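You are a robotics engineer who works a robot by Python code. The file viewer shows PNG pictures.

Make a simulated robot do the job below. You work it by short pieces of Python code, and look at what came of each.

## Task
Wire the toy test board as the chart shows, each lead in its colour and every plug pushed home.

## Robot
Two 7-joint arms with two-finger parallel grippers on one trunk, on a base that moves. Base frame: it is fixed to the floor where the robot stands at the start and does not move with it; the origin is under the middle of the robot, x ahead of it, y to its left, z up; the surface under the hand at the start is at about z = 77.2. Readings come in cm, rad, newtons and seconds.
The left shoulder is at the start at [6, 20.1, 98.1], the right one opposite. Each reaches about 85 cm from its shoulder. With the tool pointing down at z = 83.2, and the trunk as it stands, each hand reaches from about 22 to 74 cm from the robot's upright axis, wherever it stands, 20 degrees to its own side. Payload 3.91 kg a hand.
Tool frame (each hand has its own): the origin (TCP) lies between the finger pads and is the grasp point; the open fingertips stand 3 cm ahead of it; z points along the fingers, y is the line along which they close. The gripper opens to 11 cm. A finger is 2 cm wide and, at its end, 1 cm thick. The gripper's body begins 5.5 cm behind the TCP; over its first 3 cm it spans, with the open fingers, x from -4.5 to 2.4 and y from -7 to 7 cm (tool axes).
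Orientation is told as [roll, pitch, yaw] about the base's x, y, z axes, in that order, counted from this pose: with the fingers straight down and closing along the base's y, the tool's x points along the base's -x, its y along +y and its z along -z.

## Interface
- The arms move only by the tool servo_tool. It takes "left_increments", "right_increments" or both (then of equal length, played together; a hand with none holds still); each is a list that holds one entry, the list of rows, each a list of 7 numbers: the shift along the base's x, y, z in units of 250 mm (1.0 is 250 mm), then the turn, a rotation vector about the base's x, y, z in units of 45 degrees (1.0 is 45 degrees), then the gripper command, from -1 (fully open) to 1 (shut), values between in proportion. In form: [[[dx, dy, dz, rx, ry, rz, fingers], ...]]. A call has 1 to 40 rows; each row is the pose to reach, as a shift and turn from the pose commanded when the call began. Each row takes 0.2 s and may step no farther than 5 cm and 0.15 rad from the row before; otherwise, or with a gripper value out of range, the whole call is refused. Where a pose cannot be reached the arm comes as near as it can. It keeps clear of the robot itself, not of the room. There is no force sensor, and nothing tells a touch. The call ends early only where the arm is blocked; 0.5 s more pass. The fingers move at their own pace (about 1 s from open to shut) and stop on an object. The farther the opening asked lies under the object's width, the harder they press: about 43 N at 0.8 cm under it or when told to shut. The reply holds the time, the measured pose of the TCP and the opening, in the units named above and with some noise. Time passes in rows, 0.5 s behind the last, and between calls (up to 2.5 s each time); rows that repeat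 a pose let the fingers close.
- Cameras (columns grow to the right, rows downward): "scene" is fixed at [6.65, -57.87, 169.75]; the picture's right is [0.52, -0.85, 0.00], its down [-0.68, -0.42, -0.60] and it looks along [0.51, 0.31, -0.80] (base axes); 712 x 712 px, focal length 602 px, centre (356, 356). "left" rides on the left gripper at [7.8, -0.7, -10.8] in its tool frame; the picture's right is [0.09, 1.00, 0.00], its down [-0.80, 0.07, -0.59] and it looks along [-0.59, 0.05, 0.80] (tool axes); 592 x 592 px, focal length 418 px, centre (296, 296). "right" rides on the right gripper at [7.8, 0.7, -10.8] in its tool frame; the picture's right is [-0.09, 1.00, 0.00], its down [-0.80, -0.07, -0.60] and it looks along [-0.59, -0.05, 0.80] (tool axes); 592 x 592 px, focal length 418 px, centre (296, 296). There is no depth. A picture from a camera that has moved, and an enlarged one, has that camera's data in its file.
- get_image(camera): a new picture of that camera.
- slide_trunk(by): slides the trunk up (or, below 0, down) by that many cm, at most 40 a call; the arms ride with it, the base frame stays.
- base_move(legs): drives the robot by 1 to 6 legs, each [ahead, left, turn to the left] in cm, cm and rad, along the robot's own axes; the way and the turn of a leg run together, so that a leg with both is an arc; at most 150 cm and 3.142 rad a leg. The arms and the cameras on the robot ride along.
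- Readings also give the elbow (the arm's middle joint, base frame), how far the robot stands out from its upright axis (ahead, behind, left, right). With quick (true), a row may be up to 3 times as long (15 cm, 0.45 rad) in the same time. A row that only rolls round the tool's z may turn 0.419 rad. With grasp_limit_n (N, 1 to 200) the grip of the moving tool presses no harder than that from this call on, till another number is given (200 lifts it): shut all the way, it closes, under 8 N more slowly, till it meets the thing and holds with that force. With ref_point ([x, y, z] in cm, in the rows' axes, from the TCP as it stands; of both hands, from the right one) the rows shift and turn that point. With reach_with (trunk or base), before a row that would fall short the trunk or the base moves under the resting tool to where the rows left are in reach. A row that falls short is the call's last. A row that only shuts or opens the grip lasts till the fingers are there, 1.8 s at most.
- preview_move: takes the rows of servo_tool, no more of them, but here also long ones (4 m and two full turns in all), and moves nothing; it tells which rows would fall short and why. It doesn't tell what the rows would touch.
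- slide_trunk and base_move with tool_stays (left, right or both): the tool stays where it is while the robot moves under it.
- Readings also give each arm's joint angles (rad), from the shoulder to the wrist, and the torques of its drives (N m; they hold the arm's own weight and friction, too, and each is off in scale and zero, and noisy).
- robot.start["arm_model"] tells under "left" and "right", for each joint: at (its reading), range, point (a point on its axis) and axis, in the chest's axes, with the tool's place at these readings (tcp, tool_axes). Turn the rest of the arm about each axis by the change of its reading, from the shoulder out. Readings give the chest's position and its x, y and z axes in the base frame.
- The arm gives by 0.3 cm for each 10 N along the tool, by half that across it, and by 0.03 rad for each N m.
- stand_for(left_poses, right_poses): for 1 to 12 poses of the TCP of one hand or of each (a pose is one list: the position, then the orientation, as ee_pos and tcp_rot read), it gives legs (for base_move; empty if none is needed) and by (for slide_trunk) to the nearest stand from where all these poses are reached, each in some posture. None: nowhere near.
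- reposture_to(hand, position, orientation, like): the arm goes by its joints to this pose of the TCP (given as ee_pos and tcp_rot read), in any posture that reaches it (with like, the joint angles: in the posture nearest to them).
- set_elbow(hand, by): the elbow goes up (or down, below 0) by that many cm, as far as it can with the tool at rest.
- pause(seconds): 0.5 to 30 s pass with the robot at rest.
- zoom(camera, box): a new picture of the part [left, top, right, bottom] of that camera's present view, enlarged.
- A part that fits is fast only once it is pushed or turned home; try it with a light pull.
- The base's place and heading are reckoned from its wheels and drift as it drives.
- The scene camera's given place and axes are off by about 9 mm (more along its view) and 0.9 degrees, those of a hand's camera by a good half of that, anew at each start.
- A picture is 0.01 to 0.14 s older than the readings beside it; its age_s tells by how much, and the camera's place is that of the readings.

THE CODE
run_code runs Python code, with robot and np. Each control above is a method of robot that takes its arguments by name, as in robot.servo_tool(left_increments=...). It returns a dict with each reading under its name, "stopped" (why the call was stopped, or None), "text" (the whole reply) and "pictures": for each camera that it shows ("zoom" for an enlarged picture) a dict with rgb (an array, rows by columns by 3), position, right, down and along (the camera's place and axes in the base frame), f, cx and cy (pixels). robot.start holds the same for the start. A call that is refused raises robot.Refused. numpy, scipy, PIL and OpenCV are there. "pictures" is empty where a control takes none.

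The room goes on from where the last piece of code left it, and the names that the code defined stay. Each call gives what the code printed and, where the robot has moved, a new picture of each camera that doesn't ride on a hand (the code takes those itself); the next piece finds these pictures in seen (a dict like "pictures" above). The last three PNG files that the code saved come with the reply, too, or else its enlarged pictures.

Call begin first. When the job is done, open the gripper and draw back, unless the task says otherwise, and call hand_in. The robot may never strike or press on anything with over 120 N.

Request:
begin()

```text
The code runs in /workdir/runs/start0.
time: 0.0
left_ee_pos: [44.27, -4.88, 109.78]
left_tcp_rot: [0.003, 0.001, 0.0]
left_opening: 11.0
left_joint angles: [-0.775, 0.658, -0.077, 1.077, -0.216, 1.639, 0.719]
left_joint torques: [-4.1, -12.21, 0.08, -7.04, 0.14, 0.25, 0.12]
left_elbow: [20.43, 15.51, 128.11]
right_ee_pos: [30.06, -39.65, 110.04]
right_tcp_rot: [0.003, 0.002, 0.001]
right_opening: 11.0
right_joint angles: [0.351, -0.178, 0.052, 1.623, -0.325, 1.588, -0.321]
right_joint torques: [-0.84, -7.62, 2.65, -5.51, 0.0, 0.0, 0.01]
right_elbow: [0.42, -29.78, 130.04]
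trunk travel left (down, up): [-42.5, 16.5]
robot x, y, heading: [-0.22, -0.06, 0.002]
stands out: [49.6, 28.7, 29.8, 46.6]
chest position: [0.2, -0.15, 98.19]
chest axes: [[1.0, 0.0, -0.0013], [0.0, 1.0, 0.001], [0.0013, -0.001, 1.0]]
at 0 s; pictures: scene
```

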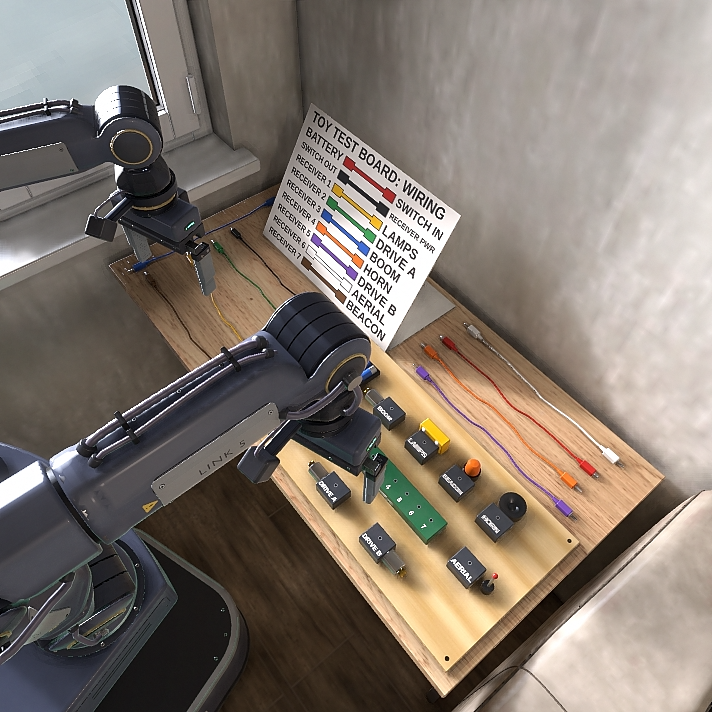

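```python
from PIL import Image
import json
def save(p,name):
    Image.fromarray(np.asarray(p['rgb']).astype(np.uint8)).save(name)
z=robot.zoom(camera='scene',box=[250,90,490,360]); save(z['pictures']['zoom'],'chart.png')
l=robot.get_image(camera='left'); save(l['pictures']['left'],'l.png')
r=robot.get_image(camera='right'); save(r['pictures']['right'],'r.png')
print(l['text']); print({k:v for k,v in l['pictures']['left'].items() if k!='rgb'})
print(robot.start.keys()); print(robot.start['arm_model'])
```

```text
taken
{'position': array([ 36.5 ,  -5.55, 120.5 ]), 'right': array([-8.91e-02,  9.96e-01, -6.00e-04]), 'down': array([0.8012, 0.072 , 0.5941]), 'along': array([ 0.5918,  0.0524, -0.8045]), 'f': 418.4, 'cx': 296.0, 'cy': 296.0, 'age_s': 0.111}
dict_keys(['stopped', 'text', 'time', 'left_ee_pos', 'left_tcp_rot', 'left_opening', 'left_joint angles', 'left_joint torques', 'left_elbow', 'right_ee_pos', 'right_tcp_rot', 'right_opening', 'right_joint angles', 'right_joint torques', 'right_elbow', 'trunk travel left (down, up)', 'robot x, y, heading', 'stands out', 'chest position', 'chest axes', 'pictures', 'arm_model'])
{'left': {'at': [-0.77562, 0.65747, -0.07749, 1.07652, -0.21677, 1.63904, 0.71908], 'range': [[-2.25147, 2.25147], [-1.46608, 2.05949], [-2.56563, 2.56563], [0.03491, 2.6529], [-2.86234, 2.86234], [-2.00713, 2.00713], [-3.00197, 3.00197]], 'point': [[5.9, 14.7, -15.1], [5.88, 20.24, 0.01], [10.29, 18.92, 9.04], [20.59, 15.85, 30.12], [28.08, 9.29, 30.82], [44.01, -4.65, 32.31], [44.02, -4.65, 25.31]], 'axis': [[-0.0012, 0.3438, 0.9391], [0.7005, 0.6704, -0.2446], [-0.4352, 0.1297, -0.8909], [0.6546, 0.725, -0.2142], [-0.7506, 0.657, -0.0701], [0.6586, 0.7525, 0.0003], [-0.0017, 0.001, 1.0]], 'slides': [False, False, False, False, False, False, False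], 'tcp': [44.04, -4.67, 11.81], 'tool_axes': [[-1.0, -0.0001, -0.0017], [-0.0001, 1.0, -0.001], [0.0017, -0.001, -1.0]]}, 'right': {'at': [0.35011, -0.17733, 0.05288, 1.62298, -0.32446, 1.5879, -0.32097], 'range': [[-2.25147, 2.25147], [-1.46608, 2.05949], [-2.56563, 2.56563], [0.03491, 2.6529], [-2.86234, 2.86234], [-2.00713, 2.00713], [-3.00197, 3.00197]], 'point': [[5.9, -14.54, -15.07], [5.88, -20.05, 0.05], [4.18, -22.88, 9.64], [0.24, -29.5, 32.01], [9.71, -32.65, 32.19], [29.84, -39.34, 32.6], [29.85, -39.35, 25.6]], 'axis': [[0.0012, 0.342, -0.9397], [0.3426, 0.8827, 0.3217], [-0.1669, -0.2798, 0.9455], [0.2933, 0.9014, 0.3185], [0.9488, -0.3154, 0.0189], [0.3155, 0.9489, -0.0002], [0.0016, -0.0007, -1.0]], 'slides': [False, False, False, False, False, False, False], 'tcp': [29.87, -39.36, 12.1], 'tool_axes': [[-1.0, 0.0, -0.0016], [0.0, 1.0, -0.0007], [0.0016, -0.0007, -1.0]]}}
at 0 s; pictures: chart.png, l.png, r.png
```

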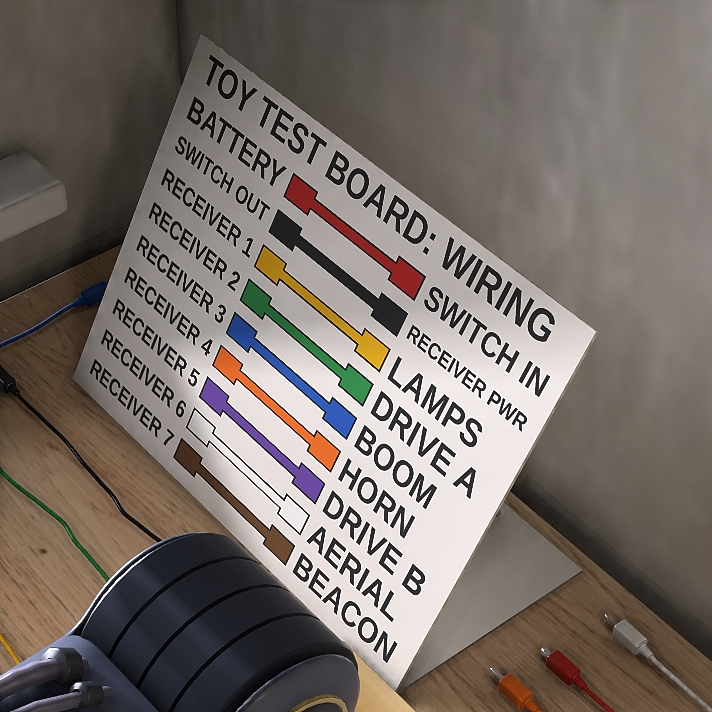

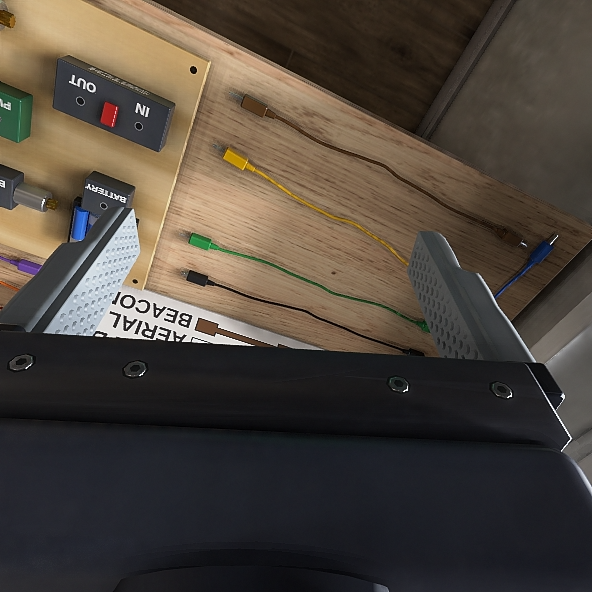

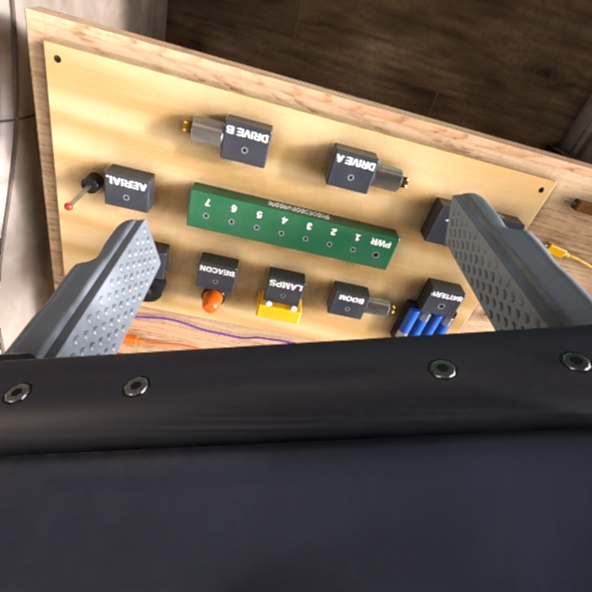

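```python
z=robot.zoom(camera='left',box=[170,70,320,220]); save(z['pictures']['zoom'],'a.png')
z=robot.zoom(camera='right',box=[180,130,420,370]); save(z['pictures']['zoom'],'b.png')
z=robot.zoom(camera='scene',box=[400,300,660,560]); save(z['pictures']['zoom'],'c.png')
print({k:v for k,v in z['pictures']['zoom'].items() if k!='rgb'}, z['pictures']['zoom']['rgb'].shape)
```

```text
{'position': array([  6.65, -57.87, 169.75]), 'right': array([ 0.5228, -0.8525,  0.    ]), 'down': array([-0.6841, -0.4195, -0.5967]), 'along': array([ 0.5086,  0.3119, -0.8025]), 'f': 1649.7, 'cx': -120.5, 'cy': 153.4, 'age_s': 0.114} (712, 712, 3)
at 0 s; pictures: a.png, b.png, c.png
```

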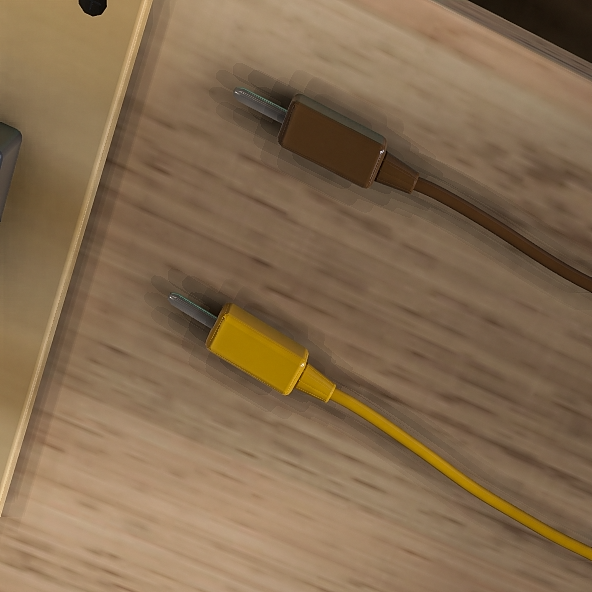

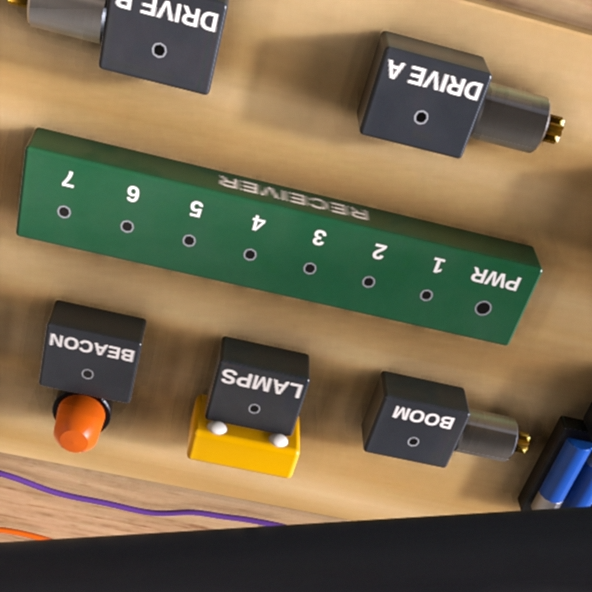

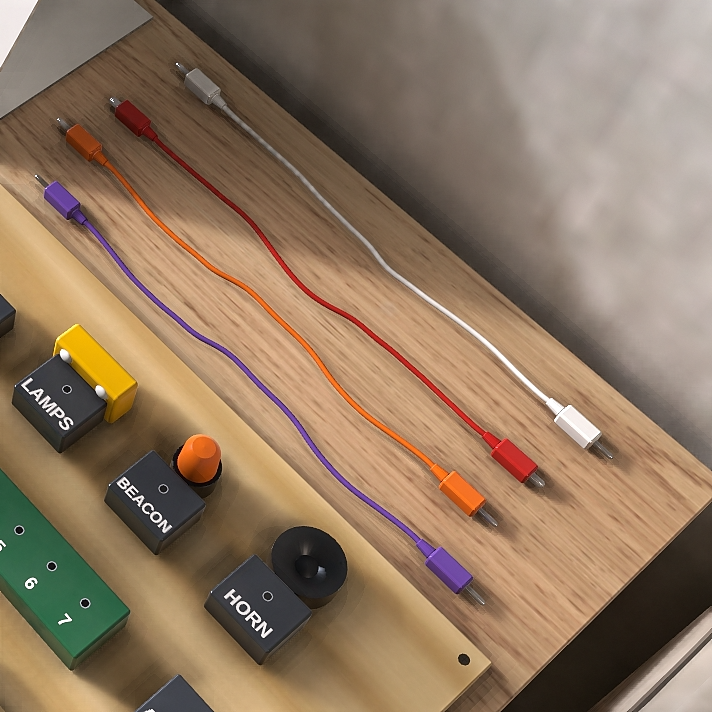

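```python
import cv2
from scipy.spatial.transform import Rotation as Rot
from scipy.optimize import least_squares
np.set_printoptions(precision=2,suppress=True,linewidth=160)
R0=np.diag([-1.,1,-1])
def rpy2R(r): return Rot.from_euler('xyz',r).as_matrix()@R0
def R2rpy(R): return Rot.from_matrix(R@R0.T).as_euler('xyz')
def ray(p,u,v):
    d=np.array(p['right'])*(u-p['cx'])/p['f']+np.array(p['down'])*(v-p['cy'])/p['f']+np.array(p['along'])
    return np.array(p['position'],float),d/np.linalg.norm(d)
def onz(p,u,v,z):
    o,d=ray(p,u,v); return o+d*(z-o[2])/d[2]
def proj(p,X):
    d=np.array(X)-np.array(p['position'])
    w=d@np.array(p['along'])
    return np.stack([p['cx']+p['f']*(d@np.array(p['right']))/w,p['cy']+p['f']*(d@np.array(p['down']))/w],-1)
def tri(rays):
    A=np.zeros((3,3));b=np.zeros(3)
    for o,d in rays:
        M=np.eye(3)-np.outer(d,d);A+=M;b+=M@o
    X=np.linalg.solve(A,b)
    return X,[float(np.linalg.norm(np.cross(X-o,d))) for o,d in rays]
S=robot.start['pictures']['scene'];L=l['pictures']['left'];Rr=r['pictures']['right']
for n,uv in dict(t1=(109,264),t2=(444,697),t3=(664,477),t4=(281,183),chartL=(262,235),chartR=(385,351),chartfoot=(455,305)).items(): print(n,onz(S,*uv,77.2))
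print('holes',tri([ray(S,447,658),ray(Rr,57,59)]))
print('7',tri([ray(S,431,520),ray(Rr,206,216)]))
print('batt',tri([ray(L,104,206),ray(Rr,440,305)]))
print('screw',tri([ray(L,193,70),ray(Rr,541,190)]))
for n,uv in dict(s7=(206,216),s6=(231.5,222),s1=(353,250),pwr=(376,255),dA=(350.5,177.5),dB=(244.5,150.5),aer=(126,197),bea=(215.5,281.5),lam=(283,296),boom=(347.5,309)).items(): print(n,onz(Rr,*uv,81))
for n,uv in dict(brown1=(255,105),brown2=(510,237),yel1=(235,158),gr1=(200,241),bk1=(197,278),blue1=(541,252),IN=(138,126),OUT=(80,101)).items(): print(n,onz(L,*uv,77.8))
for n,uv in dict(pur1=(423,372),pur2=(564,508),or1=(430,352),or2=(569,480),red1=(448,343),red2=(588,468),wh1=(474,331),wh2=(611,455),bl1=(138,266),bl2=(269,202),bk2=(236,233),gr2=(218,246),br2=(150,279)).items(): print(n,onz(S,*uv,77.8))
print('chart top', [ray(S,311,103),ray(S,461,215)])
```

```text
t1 [58.52 36.52 77.2 ]
t2 [ 22.7  -61.94  77.2 ]
t3 [ 70.72 -78.76  77.2 ]
t4 [100.5  21.1  77.2]
chartL [83.17 13.88 77.2 ]
chartR [ 69.25 -26.03  77.2 ]
chartfoot [ 86.95 -32.35  77.2 ]
holes (array([ 26.06, -59.92,  79.72]), [0.593363861339098, 0.5933638613390829])
7 (array([ 41.24, -49.63,  81.38]), [0.8327959028127383, 0.8327959028127326])
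batt (array([ 56.27, -23.79,  79.47]), [0.4704586312774111, 0.4704586312774088])
screw (array([ 42.84, -14.14,  77.64]), [0.5854315251194361, 0.5854315251194322])
s7 [ 40.51 -49.76  81.  ]
s6 [ 41.42 -47.25  81.  ]
s1 [ 45.92 -34.64  81.  ]
pwr [ 46.78 -32.12  81.  ]
dA [ 37.73 -34.82  81.  ]
dB [ 34.23 -44.71  81.  ]
aer [ 37.75 -57.31  81.  ]
bea [ 48.69 -50.44  81.  ]
lam [ 51.45 -42.92  81.  ]
boom [ 54.08 -35.37  81.  ]
brown1 [45.82 -8.65 77.8 ]
brown2 [57.32 20.96 77.8 ]
yel1 [ 51.04 -10.53  77.8 ]
gr1 [ 61.03 -14.53  77.8 ]
bk1 [ 66.26 -15.14  77.8 ]
blue1 [58.92 25.37 77.8 ]
IN [ 48.75 -19.96  77.8 ]
OUT [ 46.94 -25.11  77.8 ]
pur1 [ 68.29 -34.73  77.8 ]
pur2 [ 56.48 -66.39  77.8 ]
or1 [ 73.13 -33.69  77.8 ]
or2 [ 61.57 -65.41  77.8 ]
red1 [ 76.89 -35.66  77.8 ]
red2 [ 65.31 -67.37  77.8 ]
wh1 [ 82.24 -38.68  77.8 ]
wh2 [ 69.7  -69.91  77.8 ]
bl1 [61.   30.18 77.8 ]
bl2 [92.66 18.84 77.8 ]
bk2 [80.16 18.78 77.8 ]
gr2 [74.76 19.53 77.8 ]
br2 [59.48 25.32 77.8 ]
chart top [(array([  6.65, -57.87, 169.75]), array([ 0.7 ,  0.51, -0.51])), (array([  6.65, -57.87, 169.75]), array([ 0.73,  0.25, -0.64]))]
at 0 s; pictures: none, as the robot has not moved
```

```python
import time
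for uv in [(245,640),(225,590),(185,555),(235,690)]:
    print(uv,onz(S,*uv,25),onz(S,*uv,15))
z=robot.zoom(camera='scene',box=[80,150,260,330]); save(z['pictures']['zoom'],'a.png')
z=robot.zoom(camera='scene',box=[0,412,300,712]); save(z['pictures']['zoom'],'b.png')
z=robot.zoom(camera='left',box=[30,30,190,190]); save(z['pictures']['zoom'],'c.png')
print(robot.preview_move(right_increments=[[[0.1,0,0,0,0,0,-1]]]))
```

```text
(245, 640) [ 18.64 -21.65  25.  ] [ 19.46 -19.15  15.  ]
(225, 590) [ 24.73 -11.08  25.  ] [25.98 -7.85 15.  ]
(185, 555) [26.08  2.27 25.  ] [27.43  6.42 15.  ]
(235, 690) [  9.75 -25.87  25.  ] [  9.97 -23.66  15.  ]
{'stopped': None, 'text': 'every row is in reach', 'every row is in reach': '', 'pictures': {}}
at 0 s; pictures: scene, a.png, b.png, c.png
```

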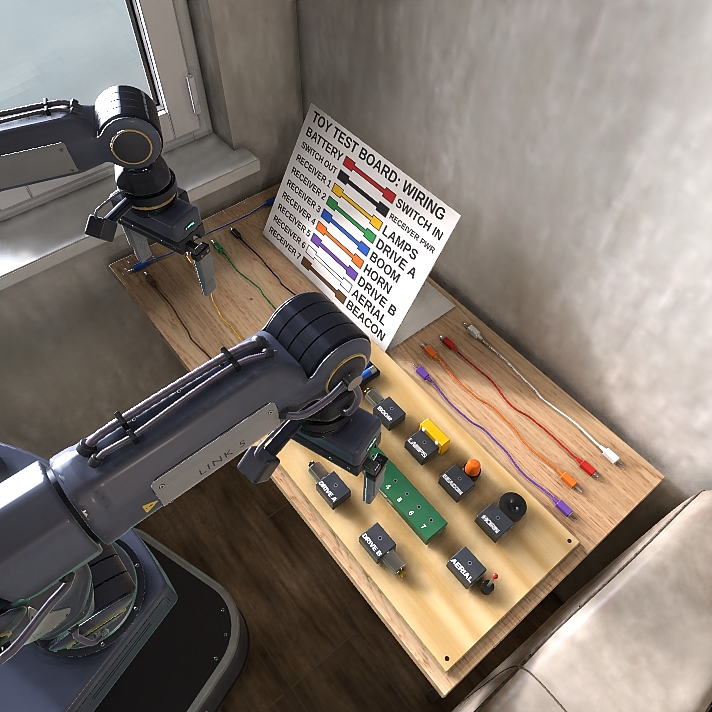

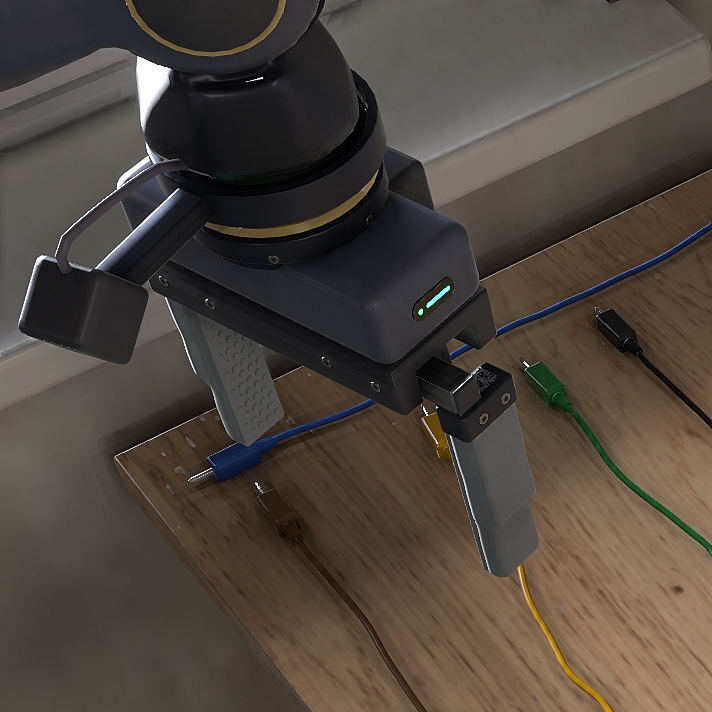

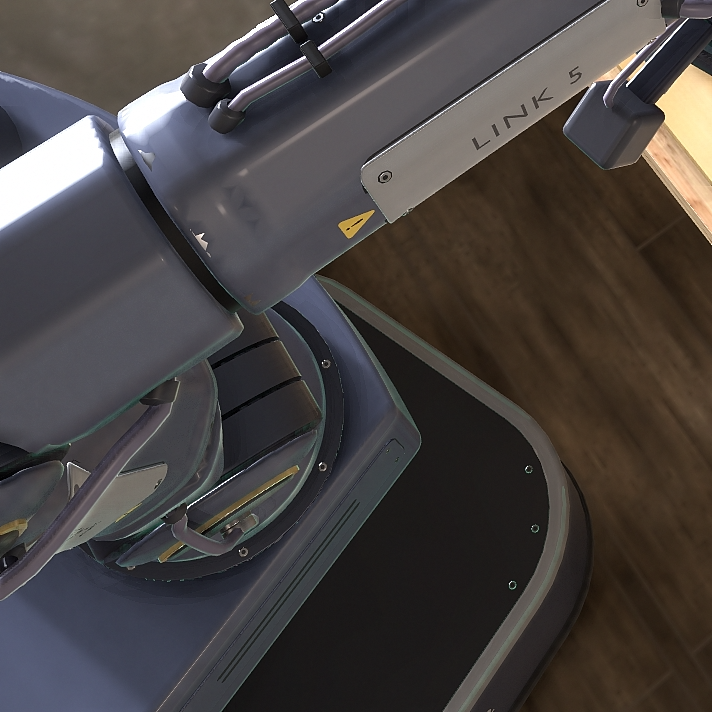

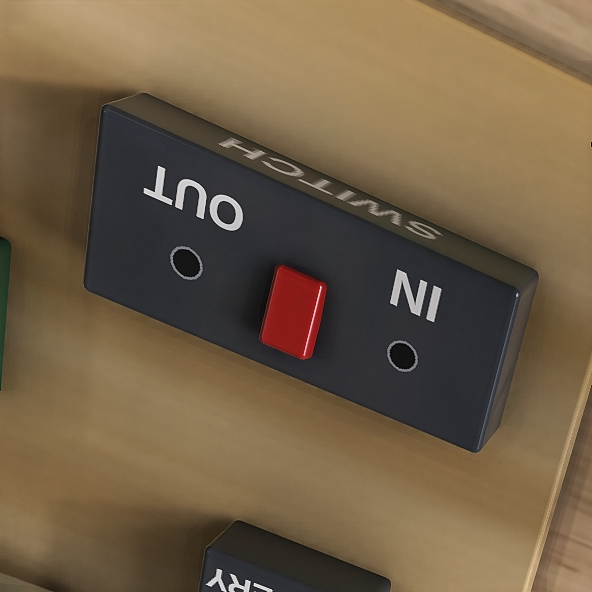

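```python
lib=r'''
import numpy as np, cv2
from PIL import Image
from scipy.spatial.transform import Rotation as Rot, Slerp
ST={}
def upd(res):
    for k,v in res.items():
        if k not in('pictures',): ST[k]=v
    if res.get('stopped'): print('STOPPED:',res['stopped'])
    return res
def pose(h): return np.array(ST[h+'_ee_pos'],float),rpy2R(ST[h+'_tcp_rot'])
def show():
    for h in('left','right'):
        print(h,np.array(ST[h+'_ee_pos']),np.round(ST[h+'_tcp_rot'],3).tolist(),'open',ST[h+'_opening'],'q',np.array(ST[h+'_joint angles']),'elb',np.array(ST[h+'_elbow']))
    print('base',ST['robot x, y, heading'],'chest',ST['chest position'],'t',ST['time'])
'''
exec(lib)
A=[];B=[]
for i in range(6):
    res=upd(robot.pause(seconds=0.5)); A.append(res['left_ee_pos']+res['left_tcp_rot']+res['right_ee_pos']+res['right_tcp_rot']+res['chest position'])
for i in range(5):
    p=robot.get_image(camera='left')['pictures']['left']; B.append(np.r_[p['position'],p['right'],p['down'],p['along']])
with np.printoptions(precision=4): print(np.array(A)); print(np.array(B))
print(res['text'])
```

```text
[[ 44.32   -4.92  109.87    0.003   0.003   0.     30.08  -39.66  110.05    0.003   0.002   0.001   0.21   -0.15   98.19 ]
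 [ 44.31   -4.92  109.88    0.003   0.003   0.     30.03  -39.66  110.06    0.003   0.002   0.001   0.2    -0.15   98.19 ]
 [ 44.31   -4.92  109.89    0.003   0.003   0.     30.03  -39.66  110.06    0.003   0.002   0.001   0.2    -0.15   98.19 ]
 [ 44.31   -4.92  109.89    0.003   0.003   0.     30.03  -39.66  110.06    0.003   0.002   0.001   0.2    -0.15   98.19 ]
 [ 44.31   -4.92  109.88    0.003   0.003   0.     30.03  -39.66  110.06    0.003   0.002   0.001   0.2    -0.15   98.19 ]
 [ 44.31   -4.92  109.88    0.003   0.003   0.     30.03  -39.66  110.06    0.003   0.002   0.001   0.2    -0.15   98.19 ]]
[[ 36.59    -5.66   120.53    -0.0883   0.9961   0.0014   0.8018   0.0702   0.5935   0.5911   0.0535  -0.8048]
 [ 36.59    -5.66   120.53    -0.0883   0.9961   0.0014   0.8018   0.0702   0.5935   0.5911   0.0535  -0.8048]
 [ 36.59    -5.66   120.53    -0.0883   0.9961   0.0014   0.8018   0.0702   0.5935   0.5911   0.0535  -0.8048]
 [ 36.59    -5.66   120.53    -0.0883   0.9961   0.0014   0.8018   0.0702   0.5935   0.5911   0.0535  -0.8048]
 [ 36.59    -5.66   120.53    -0.0883   0.9961   0.0014   0.8018   0.0702   0.5935   0.5911   0.0535  -0.8048]]
time: 3.1
left_ee_pos: [44.31, -4.92, 109.88]
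left_tcp_rot: [0.003, 0.003, 0.0]
left_opening: 11.0
left_joint angles: [-0.775, 0.66, -0.077, 1.072, -0.216, 1.642, 0.717]
left_joint torques: [-3.99, -12.17, 0.02, -6.82, 0.15, 0.22, 0.13]
left_elbow: [20.83, 15.84, 128.08]
right_ee_pos: [30.03, -39.66, 110.06]
right_tcp_rot: [0.003, 0.002, 0.001]
right_opening: 11.0
right_joint angles: [0.351, -0.176, 0.052, 1.621, -0.325, 1.59, -0.321]
right_joint torques: [-0.77, -7.7, 2.64, -5.46, 0.02, -0.03, 0.0]
right_elbow: [0.42, -29.78, 130.04]
trunk travel left (down, up): [-42.5, 16.5]
robot x, y, heading: [-0.22, -0.06, 0.002]
stands out: [49.7, 28.7, 29.8, 46.6]
chest position: [0.2, -0.15, 98.19]
chest axes: [[1.0, 0.0, -0.0013], [0.0, 1.0, 0.001], [0.0013, -0.001, 1.0]]
at 3 s; pictures: scene
```

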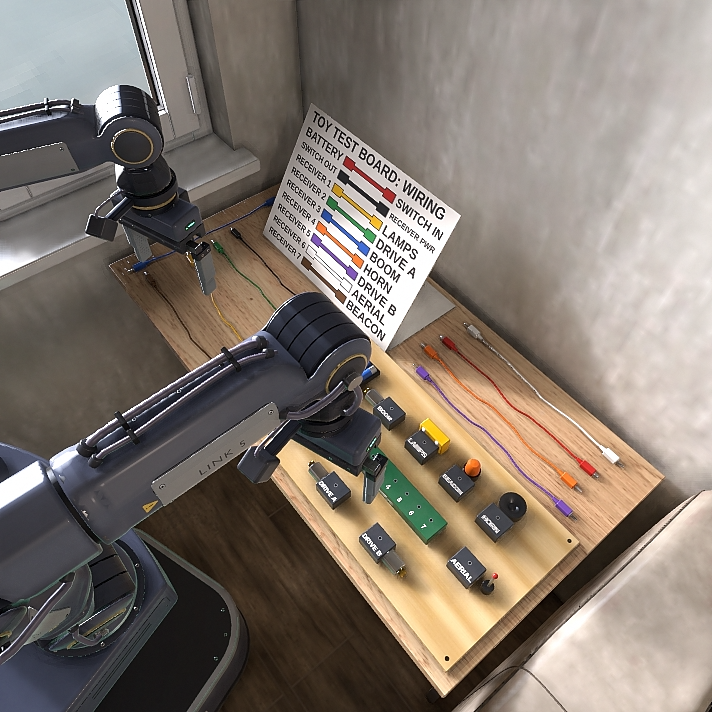

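```python
lib2=r'''
# work frame T: X_T = FR['R'] @ X_B + FR['t']
def Rz(a): return Rot.from_euler('z',a,degrees=True).as_matrix()
def Ry(a): return Rot.from_euler('y',a,degrees=True).as_matrix()
def Rx(a): return Rot.from_euler('x',a,degrees=True).as_matrix()
if 'FR' not in globals(): FR=dict(R=Rz(19.5),t=np.zeros(3))
GR=globals().get('GR',dict(left=-1.,right=-1.))
def poseB(h): return np.array(ST[h+'_ee_pos'],float),rpy2R(ST[h+'_tcp_rot'])
def pose(h):
    p,R=poseB(h); return FR['R']@p+FR['t'],FR['R']@R
def toB(p,R): return FR['R'].T@(np.array(p,float)-FR['t']),FR['R'].T@R
def ori(yaw,tilt,roll=0):
    # yaw: heading (deg) away from the camera side; tilt>0: fingers point along heading (camera below), <0: camera on top
    return Rz(yaw)@Ry(-tilt)@Rx(roll)@R0
def unori(R):
    a=Rot.from_matrix(R@R0.T).as_euler('xyz',degrees=True); return np.array([a[2],-a[1],a[0]])
def g_of(w): return float(np.clip(1-2*w/11.,-1,1))
def show():
    for h in('left','right'):
        p,R=pose(h)
        print(h,p,'ytr',unori(R),'open',ST[h+'_opening'],'q',np.array(ST[h+'_joint angles']),'elb',FR['R']@np.array(ST[h+'_elbow'])+FR['t'])
    b=ST['robot x, y, heading']
    print('base',(FR['R']@np.array([b[0],b[1],0])+FR['t'])[:2],round(np.degrees(b[2]+np.arctan2(FR['R'][1,0],FR['R'][0,0])),2),'chest z',ST['chest position'][2],'t',ST['time'])
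def rows_for(h,poses,grips):
    p0,Q0=pose(h); out=[]
    for (p,R),g in zip(poses,grips):
        dp=FR['R'].T@(p-p0); rv=FR['R'].T@Rot.from_matrix(R@Q0.T).as_rotvec()
        out.append([*(dp/25).tolist(),*(rv/(np.pi/4)).tolist(),float(g)])
    return out
def path(h,wps,n=None,step=2.5,astep=0.12):
    p0,Q0=pose(h); out=[]; ns=[]
    for i,(p,R) in enumerate(wps):
        p=p0 if p is None else np.array(p,float); R=Q0 if R is None else R
        rv=Rot.from_matrix(R@Q0.T).as_rotvec()
        k=max(1,int(np.ceil(max(np.linalg.norm(p-p0)/step,np.linalg.norm(rv)/astep))))
        if n is not None: k=n[i]
        ns.append(k)
        for j in range(1,k+1): out.append((p0+(p-p0)*j/k,Rot.from_rotvec(rv*j/k).as_matrix()@Q0))
        p0,Q0=p,R
    return out,ns
def plan(left=None,right=None,step=2.5,astep=0.12):
    W={h:(w if isinstance(w,list) else [w]) for h,w in(('left',left),('right',right)) if w is not None}
    n=None
    if len(W)==2:
        m=max(len(w) for w in W.values())
        for h in W: W[h]=W[h]+[(None,None)]*(m-len(W[h]))
        n=np.max([path(h,W[h],None,step,astep)[1] for h in W],0)
    return {h:path(h,W[h],n,step,astep)[0] for h in W}
def run(P,hold=0,**kw):
    N=len(next(iter(P.values()))); i=0; res=None
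    while i<N:
        j=min(N,i+40-hold)
        args={}
        for h in P:
            seg=P[h][i:j]
            if j==N: seg=seg+[seg[-1]]*hold
            args[h+'_increments']=[rows_for(h,seg,[GR[h]]*len(seg))]
        res=upd(robot.servo_tool(**args,**kw))
        for h in P:
            p,R=pose(h); e=np.linalg.norm(p-P[h][j-1][0]); a=Rot.from_matrix(R@P[h][j-1][1].T).magnitude()
            if e>0.6 or a>0.05: print('OFF',h,round(e,2),round(a,3)); 
            if e>1.5 or a>0.1: print(res['text'][:600]); raise RuntimeError('fell short')
        if res.get('stopped'): raise RuntimeError('stopped')
        i=j
    return res
def move(left=None,right=None,step=2.5,astep=0.12,hold=0,**kw): return run(plan(left,right,step,astep),hold,**kw)
def prev(left=None,right=None):
    P=plan(left,right,step=10,astep=0.4)
    return robot.preview_move(**{h+'_increments':[rows_for(h,P[h],[GR[h]]*len(P[h]))] for h in P})['text']
def grip(h,w,n=1,**kw):
    GR[h]=g_of(w); return upd(robot.servo_tool(**{h+'_increments':[[[0,0,0,0,0,0,GR[h]]]*n]},**kw))
def rel(h,d,n=1,hold=0,**kw):
    d=FR['R'].T@np.array(d,float)/25
    rows=[[*(d*(i+1)/n).tolist(),0,0,0,GR[h]] for i in range(n)]
    return upd(robot.servo_tool(**{h+'_increments':[rows+[rows[-1]]*hold]},**kw))
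def getpic(cam,box=None):
    if box is None: p=robot.get_image(camera=cam)['pictures'][cam]
    else: p=robot.zoom(camera=cam,box=[float(b) for b in box])['pictures']['zoom']
    p=dict(p); p['cam']=cam; p['rgb']=np.asarray(p['rgb']).astype(np.uint8); return p
'''
exec(lib2)
show()
p,R=pose('right')
w=([32,-36,110],ori(-55,10))
print(prev(right=w))
move(right=w); show()
save(getpic('right'),'r.png')
```

```text
left [ 43.41  10.15 109.88] ytr [19.5  -0.17  0.17] open 11.0 q [-0.78  0.66 -0.08  1.07 -0.22  1.64  0.72] elb [ 14.35  21.88 128.08]
right [ 41.55 -27.36 110.06] ytr [19.56 -0.11  0.17] open 11.0 q [ 0.35 -0.18  0.05  1.62 -0.33  1.59 -0.32] elb [ 10.34 -27.93 130.04]
base [-0.19 -0.13] 19.61 chest z 98.19 t 3.1
every row is in reach
left [ 43.48  10.14 109.67] ytr [19.5  -0.17  0.17] open 11.0 q [-0.78  0.66 -0.08  1.07 -0.22  1.64  0.72] elb [ 14.47  21.68 128.17]
right [ 31.95 -35.84 109.95] ytr [-54.98   9.85  -0.06] open 11.0 q [ 0.67 -0.5   0.01  1.82 -0.37  1.45  0.61] elb [  0.85 -22.24 129.69]
base [-0.19 -0.13] 19.61 chest z 98.19 t 6.4
at 6 s; pictures: scene, r.png
```

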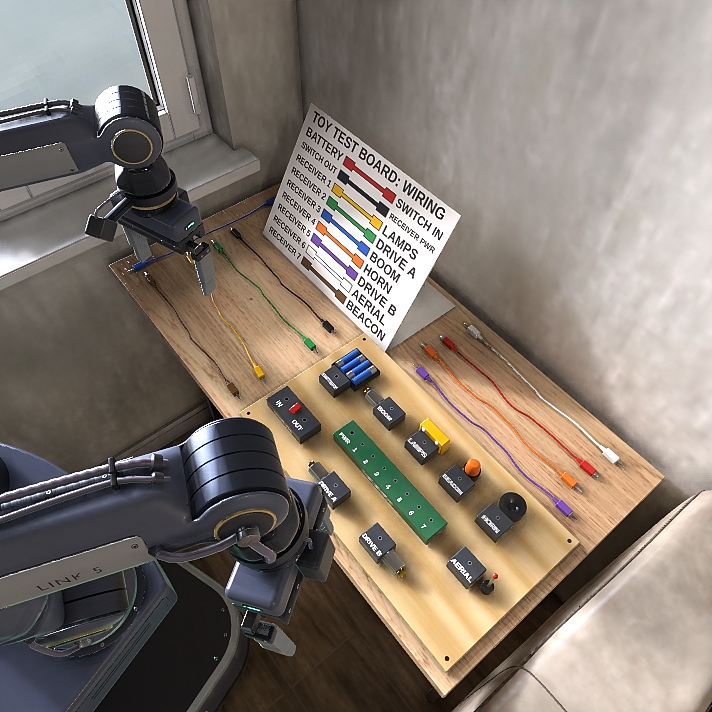

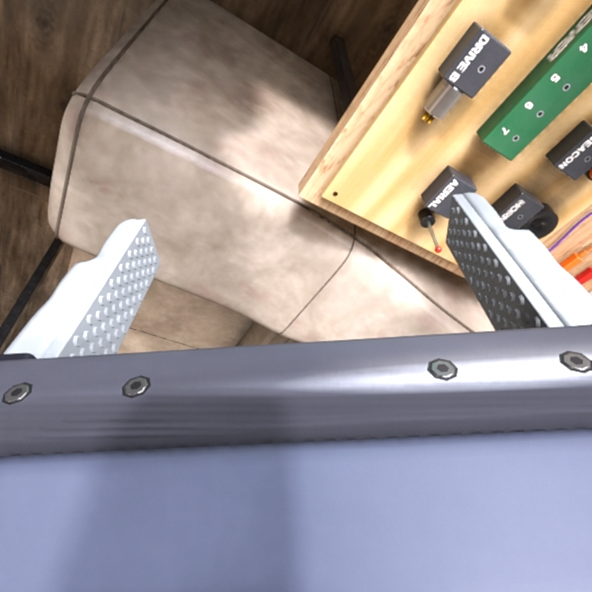

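```python
r2=getpic('right')
X,e=tri([ray(r2,355,235),ray(S,520,668)]); print(FR['R']@X,e)
for uv in [(205,0),(330,75),(77,92)]: print(FR['R']@onz(r2,*uv,15),FR['R']@onz(r2,*uv,55))
w=[([27,-36,100],ori(5,30)),([28,-36,70],ori(10,45))]
print(prev(right=w))
```

```text
[ 54.07 -55.17  71.39] [0.33321630690794535, 0.3332163069079435]
[ 22.19 -53.53  15.  ] [ 24.06 -43.54  55.  ]
[ 52.61 -52.79  15.  ] [ 42.8  -43.08  55.  ]
[  2.56 -85.69  15.  ] [ 11.97 -63.36  55.  ]
every row is in reach
at 6 s; pictures: scene
```

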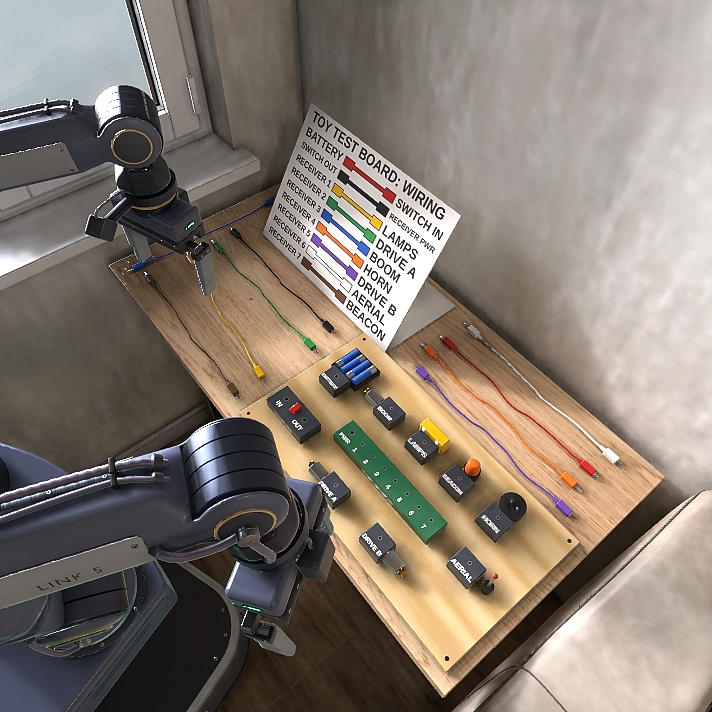

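```python
w=[([28,-34,100],ori(10,30)),([30,-33,72],ori(15,45))]
move(right=w); show()
r3=getpic('right'); Image.fromarray(r3['rgb'][::-1,::-1]).save('r.png')
```

```text
left [ 43.44  10.11 109.69] ytr [19.5  -0.17  0.17] open 11.0 q [-0.78  0.66 -0.08  1.08 -0.22  1.64  0.72] elb [ 14.47  21.68 128.17]
right [ 30.   -32.88  72.06] ytr [14.63 45.38  0.17] open 11.0 q [-0.63 -0.94 -2.24  2.42 -1.27 -0.2  -0.7 ] elb [ -1.26 -44.94 111.59]
base [-0.19 -0.13] 19.61 chest z 98.18 t 11.3
at 11 s; pictures: scene, r.png
```

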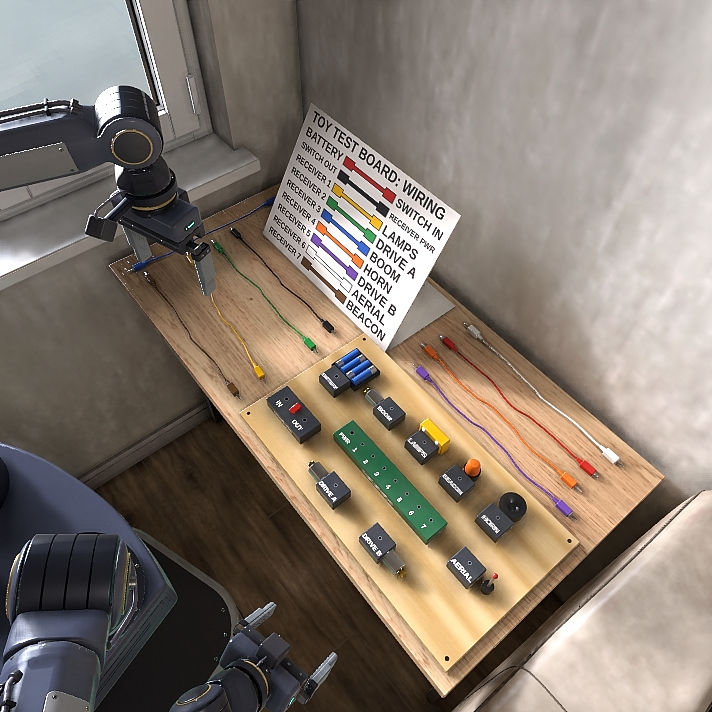

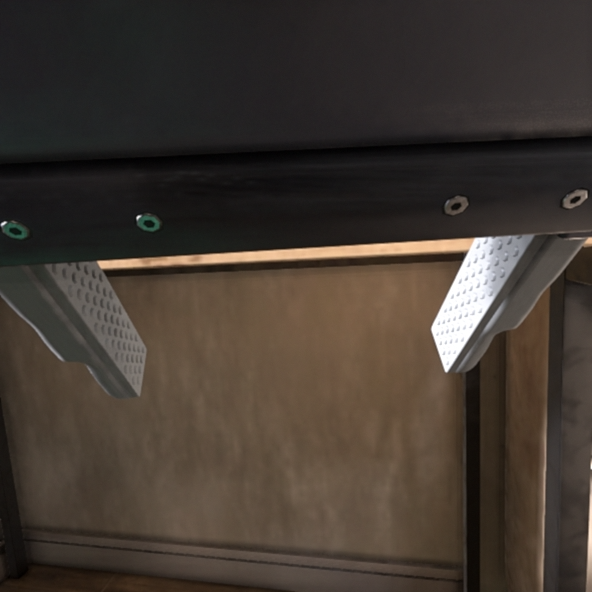

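```python
move(right=[([28,-34,100],ori(10,30)),([36,-30,108],ori(15,0))]); show()
move(left=([40,14,110],ori(19.5,0)))
b=ST['robot x, y, heading']
tgt=FR['R'].T@np.array([8,-14,0.])
d=Rz(-np.degrees(b[2]))@(tgt-np.array([b[0],b[1],0]))
print(d, ST['stands out'])
upd(robot.base_move(legs=[[0,0,float(-np.radians(19.5)-b[2])]])); show()
```

```text
left [ 43.5   10.12 109.66] ytr [19.5  -0.17  0.17] open 11.0 q [-0.78  0.66 -0.08  1.07 -0.22  1.64  0.72] elb [ 14.47  21.68 128.17]
right [ 36.   -29.99 107.97] ytr [15.03 -0.06  0.06] open 11.0 q [ 0.13 -0.35 -0.2   1.8  -0.4   1.57 -0.27] elb [  4.5  -29.91 128.38]
base [-0.19 -0.13] 19.61 chest z 98.13 t 15.2
[  3.06 -15.81   0.  ] [47.5, 28.7, 29.8, 47.3]
left [ 42.13  -0.38 110.4 ] ytr [-0.67  0.29 -0.29] open 11.0 q [-0.75  0.5  -0.09  1.26 -0.23  1.6   0.68] elb [ 18.15  19.67 129.82]
right [ 23.49 -40.55 108.01] ytr [-5.08  0.06  0.23] open 11.0 q [ 0.13 -0.35 -0.2   1.79 -0.4   1.57 -0.27] elb [ -5.92 -29.84 128.68]
base [-0.08 -0.04] -0.61 chest z 98.11 t 18.3
at 18 s; pictures: scene
```

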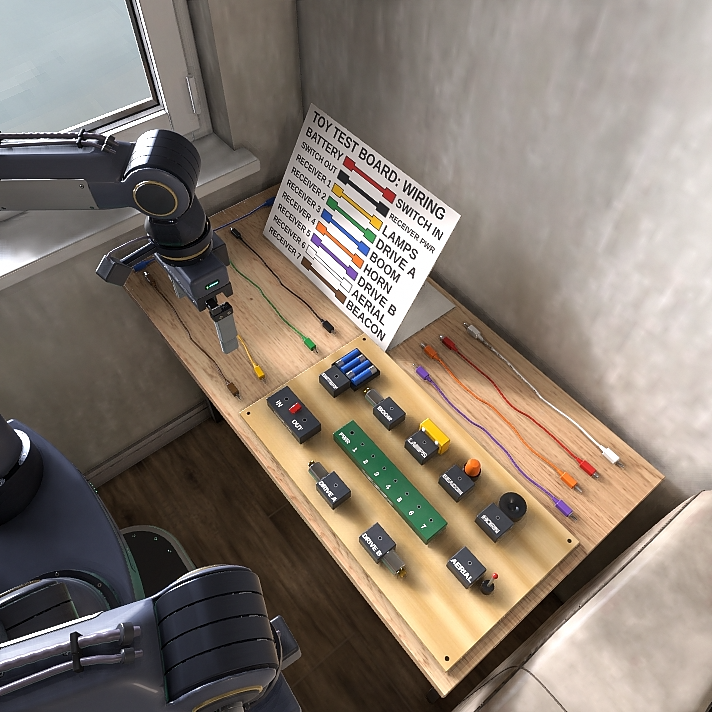

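```python
def goto(f,l_,**kw):
    b=ST['robot x, y, heading']
    tgt=FR['R'].T@(np.array([f,l_,0.])-FR['t'])
    d=Rz(-np.degrees(b[2]))@(tgt-np.array([b[0],b[1],0]))
    da=-(b[2]+np.arctan2(FR['R'][1,0],FR['R'][0,0]))
    return upd(robot.base_move(legs=[[float(d[0]),float(d[1]),float(da)]],**kw))
move(right=([34,-22,108],ori(0,0)),left=([38,14,110],ori(0,0)))
goto(11,-14); show()
Image.fromarray(getpic('right')['rgb'][::-1,::-1]).save('r.png')
Image.fromarray(getpic('left')['rgb'][::-1,::-1]).save('l.png')
```

```text
left [ 49.62  -0.13 109.95] ytr [ 0.48 -0.29 -0.  ] open 11.0 q [-0.61  0.16 -0.15  1.57 -0.29  1.57  0.48] elb [ 21.95  14.44 130.57]
right [ 45.7  -36.22 108.21] ytr [0.48 0.29 0.  ] open 11.0 q [-0.07 -0.04  0.24  1.76 -0.33  1.53  0.33] elb [ 16.18 -46.43 129.95]
base [ 11.5  -14.45] 0.02 chest z 98.12 t 22.9
at 23 s; pictures: scene, r.png, l.png
```

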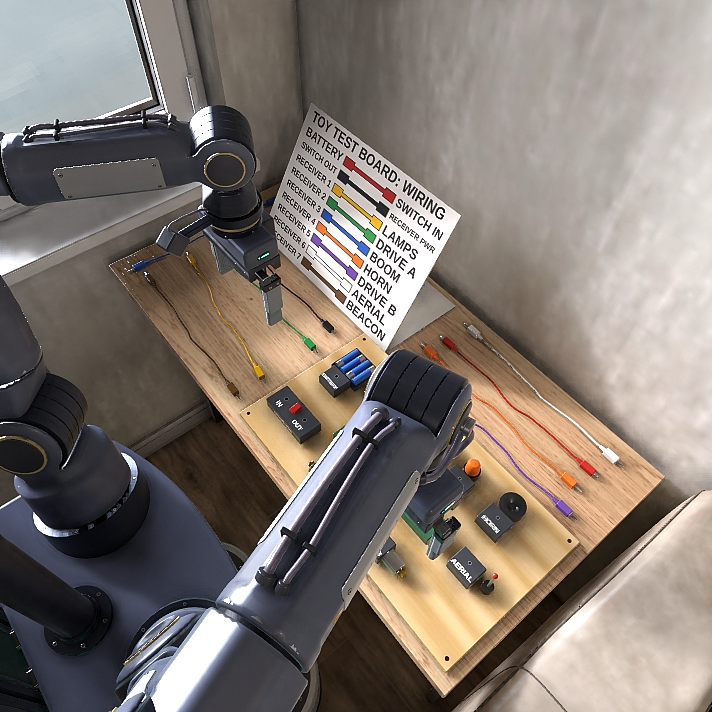

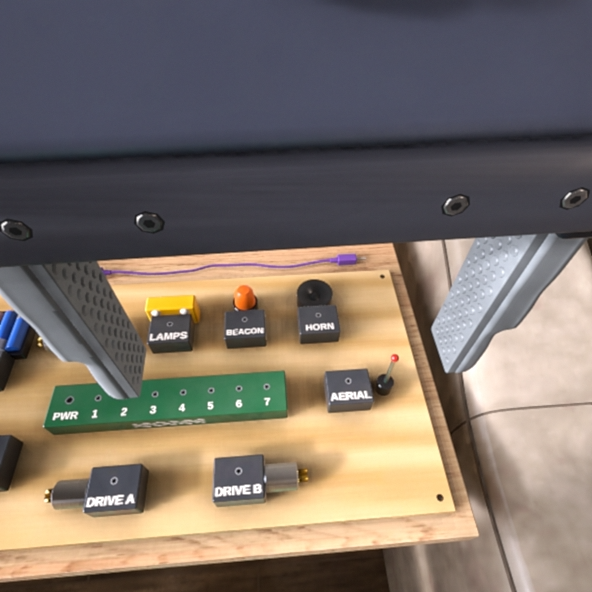

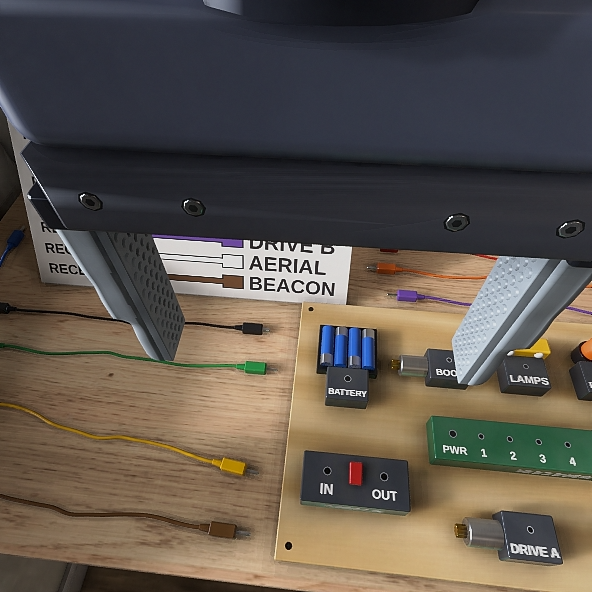

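```python
lib3=r'''
if 'CAL' not in globals(): CAL={c:np.zeros(6) for c in('left','right','scene')}
def camT(p,cal=None):
    c=CAL[p['cam']] if cal is None else cal
    Rc=np.stack([p['right'],p['down'],p['along']],1); U,_,Vt=np.linalg.svd(Rc); Rc=U@Vt
    o=np.array(p['position'])+Rc@c[:3]; Rc=Rc@Rot.from_rotvec(c[3:]).as_matrix()
    fr=p.get('FR',FR)
    if p['cam']=='scene': fr=dict(R=Rz(19.5),t=np.zeros(3))
    return fr['R']@o+fr['t'],fr['R']@Rc
def P2(p,X,cal=None):
    o,Rc=camT(p,cal); d=(np.array(X,float)-o)@Rc
    return np.stack([p['cx']+p['f']*d[...,0]/d[...,2],p['cy']+p['f']*d[...,1]/d[...,2]],-1)
def RAY(p,u,v):
    o,Rc=camT(p); d=Rc@np.array([(u-p['cx'])/p['f'],(v-p['cy'])/p['f'],1]); return o,d/np.linalg.norm(d)
def ONZ(p,u,v,z):
    o,d=RAY(p,u,v); return o+d*(z-o[2])/d[2]
def rectify(p,c,half,res):
    # top view about c: up = +f, left = +l ; pixel (i,j) <-> f=c0+(n-i)*res, l=c1+(n-j)*res
    hf,hl=(half,half) if np.isscalar(half) else half
    n=int(round(hf/res)); m=int(round(hl/res)); I,J=np.mgrid[0:2*n+1,0:2*m+1]
    X=np.stack([c[0]+(n-I)*res,c[1]+(m-J)*res,np.full(I.shape,c[2])],-1)
    uv=(P2(p,X)-0.5).astype(np.float32)
    return cv2.remap(p['rgb'],uv[...,0],uv[...,1],cv2.INTER_LINEAR),X
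def zoomat(cam,X,half_cm,base=None,minpx=50):
    b=base or getpic(cam); u,v=P2(b,X); o,Rc=camT(b); dist=(np.array(X)-o)@Rc[:,2]
    W=b['rgb'].shape[0]
    hp=int(min(W//2,max(minpx,np.ceil(half_cm*b['f']/dist))))
    u=int(np.clip(round(u),hp,W-hp)); v=int(np.clip(round(v),hp,W-hp))
    return getpic(cam,[u-hp,v-hp,u+hp,v+hp])
def findring(p,c,search=0.9,res=0.02,radii=(0.17,0.19,0.21,0.23,0.25,0.27)):
    im,X=rectify(p,c,search+0.5,res); g=im.astype(np.float32).mean(2); best=None
    for r0 in radii:
        k=int((r0+0.16)/res); I,J=np.mgrid[-k:k+1,-k:k+1]; rr=np.hypot(I,J)*res
        t=np.where(rr<r0,0,np.where(rr<r0+0.075,1,0.4)).astype(np.float32); t=cv2.GaussianBlur(t,(0,0),1.2)
        m=cv2.matchTemplate(g,t,cv2.TM_CCOEFF_NORMED); i,j=np.unravel_index(m.argmax(),m.shape)
        if 0<i<m.shape[0]-1 and 0<j<m.shape[1]-1 and (best is None or m[i,j]>best[0]):
            di=0.5*(m[i-1,j]-m[i+1,j])/(m[i-1,j]-2*m[i,j]+m[i+1,j]); dj=0.5*(m[i,j-1]-m[i,j+1])/(m[i,j-1]-2*m[i,j]+m[i,j+1])
            best=(float(m[i,j]),X[i+k,j+k]-np.array([di,dj,0])*res,r0)
    return best
def flip(a): return np.ascontiguousarray(a[::-1,::-1])
def put(name,*ims):
    h=max(i.shape[0] for i in ims)
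    Image.fromarray(np.hstack([np.pad(i,((0,h-i.shape[0]),(0,4),(0,0))) for i in ims])).save(name)
'''
exec(lib3)
pr=getpic('right'); pl=getpic('left')
SK={}
for n,uv in dict(PWR=(69,400),R1=(97,398),R3=(155,394),R4=(183,393),R5=(211,391),R6=(239,389),R7=(267,387),DA=(114,481),DB=(239,471),AER=(348,381),HORN=(319,315),BEA=(245,320),LAMP=(170,324)).items(): SK[n]=ONZ(pr,592-uv[0],592-uv[1],81)
SL={}
for n,uv in dict(PWR=(453,433),R1=(481,436),R2=(510,439),R3=(539,442),DA=(530,529),LAMP=(526,366),IN=(327,471),OUT=(384,477),BAT=(347,378)).items(): SL[n]=ONZ(pl,592-uv[0],592-uv[1],81)
for n in SK: print(n,SK[n],SL.get(n))
print(SL)
t=time.time()
z=zoomat('right',SK['R5'],5,pr); print(time.time()-t)
for n in('R4','R5','R6'): print(findring(z,SK[n]))
put('a.png',rectify(z,SK['R5'],4,0.02)[0],flip(z['rgb']))
```

```text
PWR [ 55.48 -15.26  81.  ] [ 56.28 -14.6   81.  ]
R1 [ 55.47 -17.87  81.  ] [ 56.25 -17.2   81.  ]
R3 [ 55.43 -23.33  81.  ] [ 56.21 -22.55  81.  ]
R4 [ 55.32 -26.    81.  ] None
R5 [ 55.31 -28.67  81.  ] None
R6 [ 55.29 -31.36  81.  ] None
R7 [ 55.28 -34.06  81.  ] None
DA [ 47.79 -20.8   81.  ] [ 48.73 -20.03  81.  ]
DB [ 47.74 -31.35  81.  ] None
AER [ 55.27 -41.98  81.  ] None
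HORN [ 63.24 -40.05  81.  ] None
BEA [ 63.24 -32.01  81.  ] None
LAMP [ 63.37 -23.99  81.  ] [ 64.2  -23.11  81.  ]
{'PWR': array([ 56.28, -14.6 ,  81.  ]), 'R1': array([ 56.25, -17.2 ,  81.  ]), 'R2': array([ 56.23, -19.89,  81.  ]), 'R3': array([ 56.21, -22.55,  81.  ]), 'DA': array([ 48.73, -20.03,  81.  ]), 'LAMP': array([ 64.2 , -23.11,  81.  ]), 'IN': array([51.67, -2.84, 81.  ]), 'OUT': array([51.66, -7.95, 81.  ]), 'BAT': array([60.97, -4.4 , 81.  ])}
0.7693862915039062
(0.9316015243530273, array([ 55.37, -26.02,  81.  ]), 0.21)
(0.9381518959999084, array([ 55.35, -28.69,  81.  ]), 0.21)
(0.9453052878379822, array([ 55.34, -31.36,  81.  ]), 0.21)
at 23 s; pictures: a.png
```

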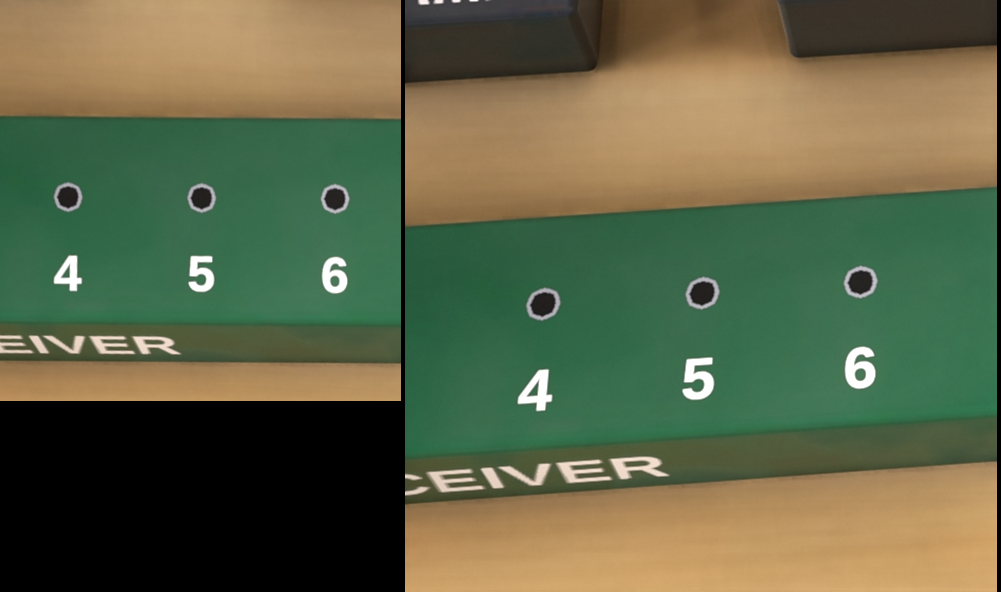

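```python
off=np.mean([SK[n]-SL[n] for n in SL if n in SK],0)
for n in SL:
    if n not in SK: SK[n]=SL[n]+off
SK['BOOM']=SK['LAMP']+[0,8,0]
def viewpose(h,tgt,yaw,tilt,dist,look=22):
    R=ori(yaw,tilt); a=np.radians(tilt+look); d=Rz(yaw)@np.array([np.sin(a),0,-np.cos(a)])
    cam=np.array(tgt,float)-dist*d
    return cam-R@np.array([7.8,0.7 if h=='right' else -0.7,-10.8]),R
def tiles(h):
    upd(robot.pause(seconds=0.5))
    return [getpic(h,[x,0,x+330,330]) for x in(0,262)]
VIEWS=[]
move(left=([40,12,110],ori(0,0)))
for tgt,yaw,tilt,dist in [((55,-26,81),0,0,30),((55,-26,81),0,25,32),((55,-24,81),55,10,30),((55,-24,81),90,30,34),((55,-24,81),125,0,30),((55,-16,81),20,-20,36),((55,-28,81),-45,0,30),((55,-28,81),-85,0,30)]:
    w=viewpose('right',tgt,yaw,tilt,dist); t=prev(right=w); print(w[0],t[:100])
    if not t.startswith('every'): continue
    move(right=w,step=4); VIEWS.append(('right',tiles('right')))
show()
put('a.png',*[cv2.resize(flip(v[1][0]['rgb']),(250,250)) for v in VIEWS])
```

```text
[ 51.56 -26.7   98.02] every row is in reach
[ 43.23 -26.7   96.33] every row is in reach
[ 51.94 -29.6   97.16] every row is in reach
[ 55.7  -38.64  96.48] every row is in reach
[ 57.55 -26.41  98.02] every row is in reach
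[ 57.48 -15.84 104.16] every row is in reach
[ 52.07 -26.06  98.02] every row is in reach
[ 54.   -24.64  98.02] every row is in reach
left [ 39.96  12.12 109.82] ytr [-0.04 -0.11 -0.23] open 11.0 q [-0.52 -0.26 -0.22  1.83 -0.39  1.67  0.29] elb [  9.87  20.74 127.49]
right [ 53.83 -24.64  98.06] ytr [-85.06  -0.34  -0.23] open 11.0 q [-0.77  0.42 -0.45  1.71 -0.16  1.18  1.9 ] elb [ 27.52 -36.07 130.29]
base [ 11.49 -14.44] 0.02 chest z 98.19 t 46.9
at 47 s; pictures: scene
```

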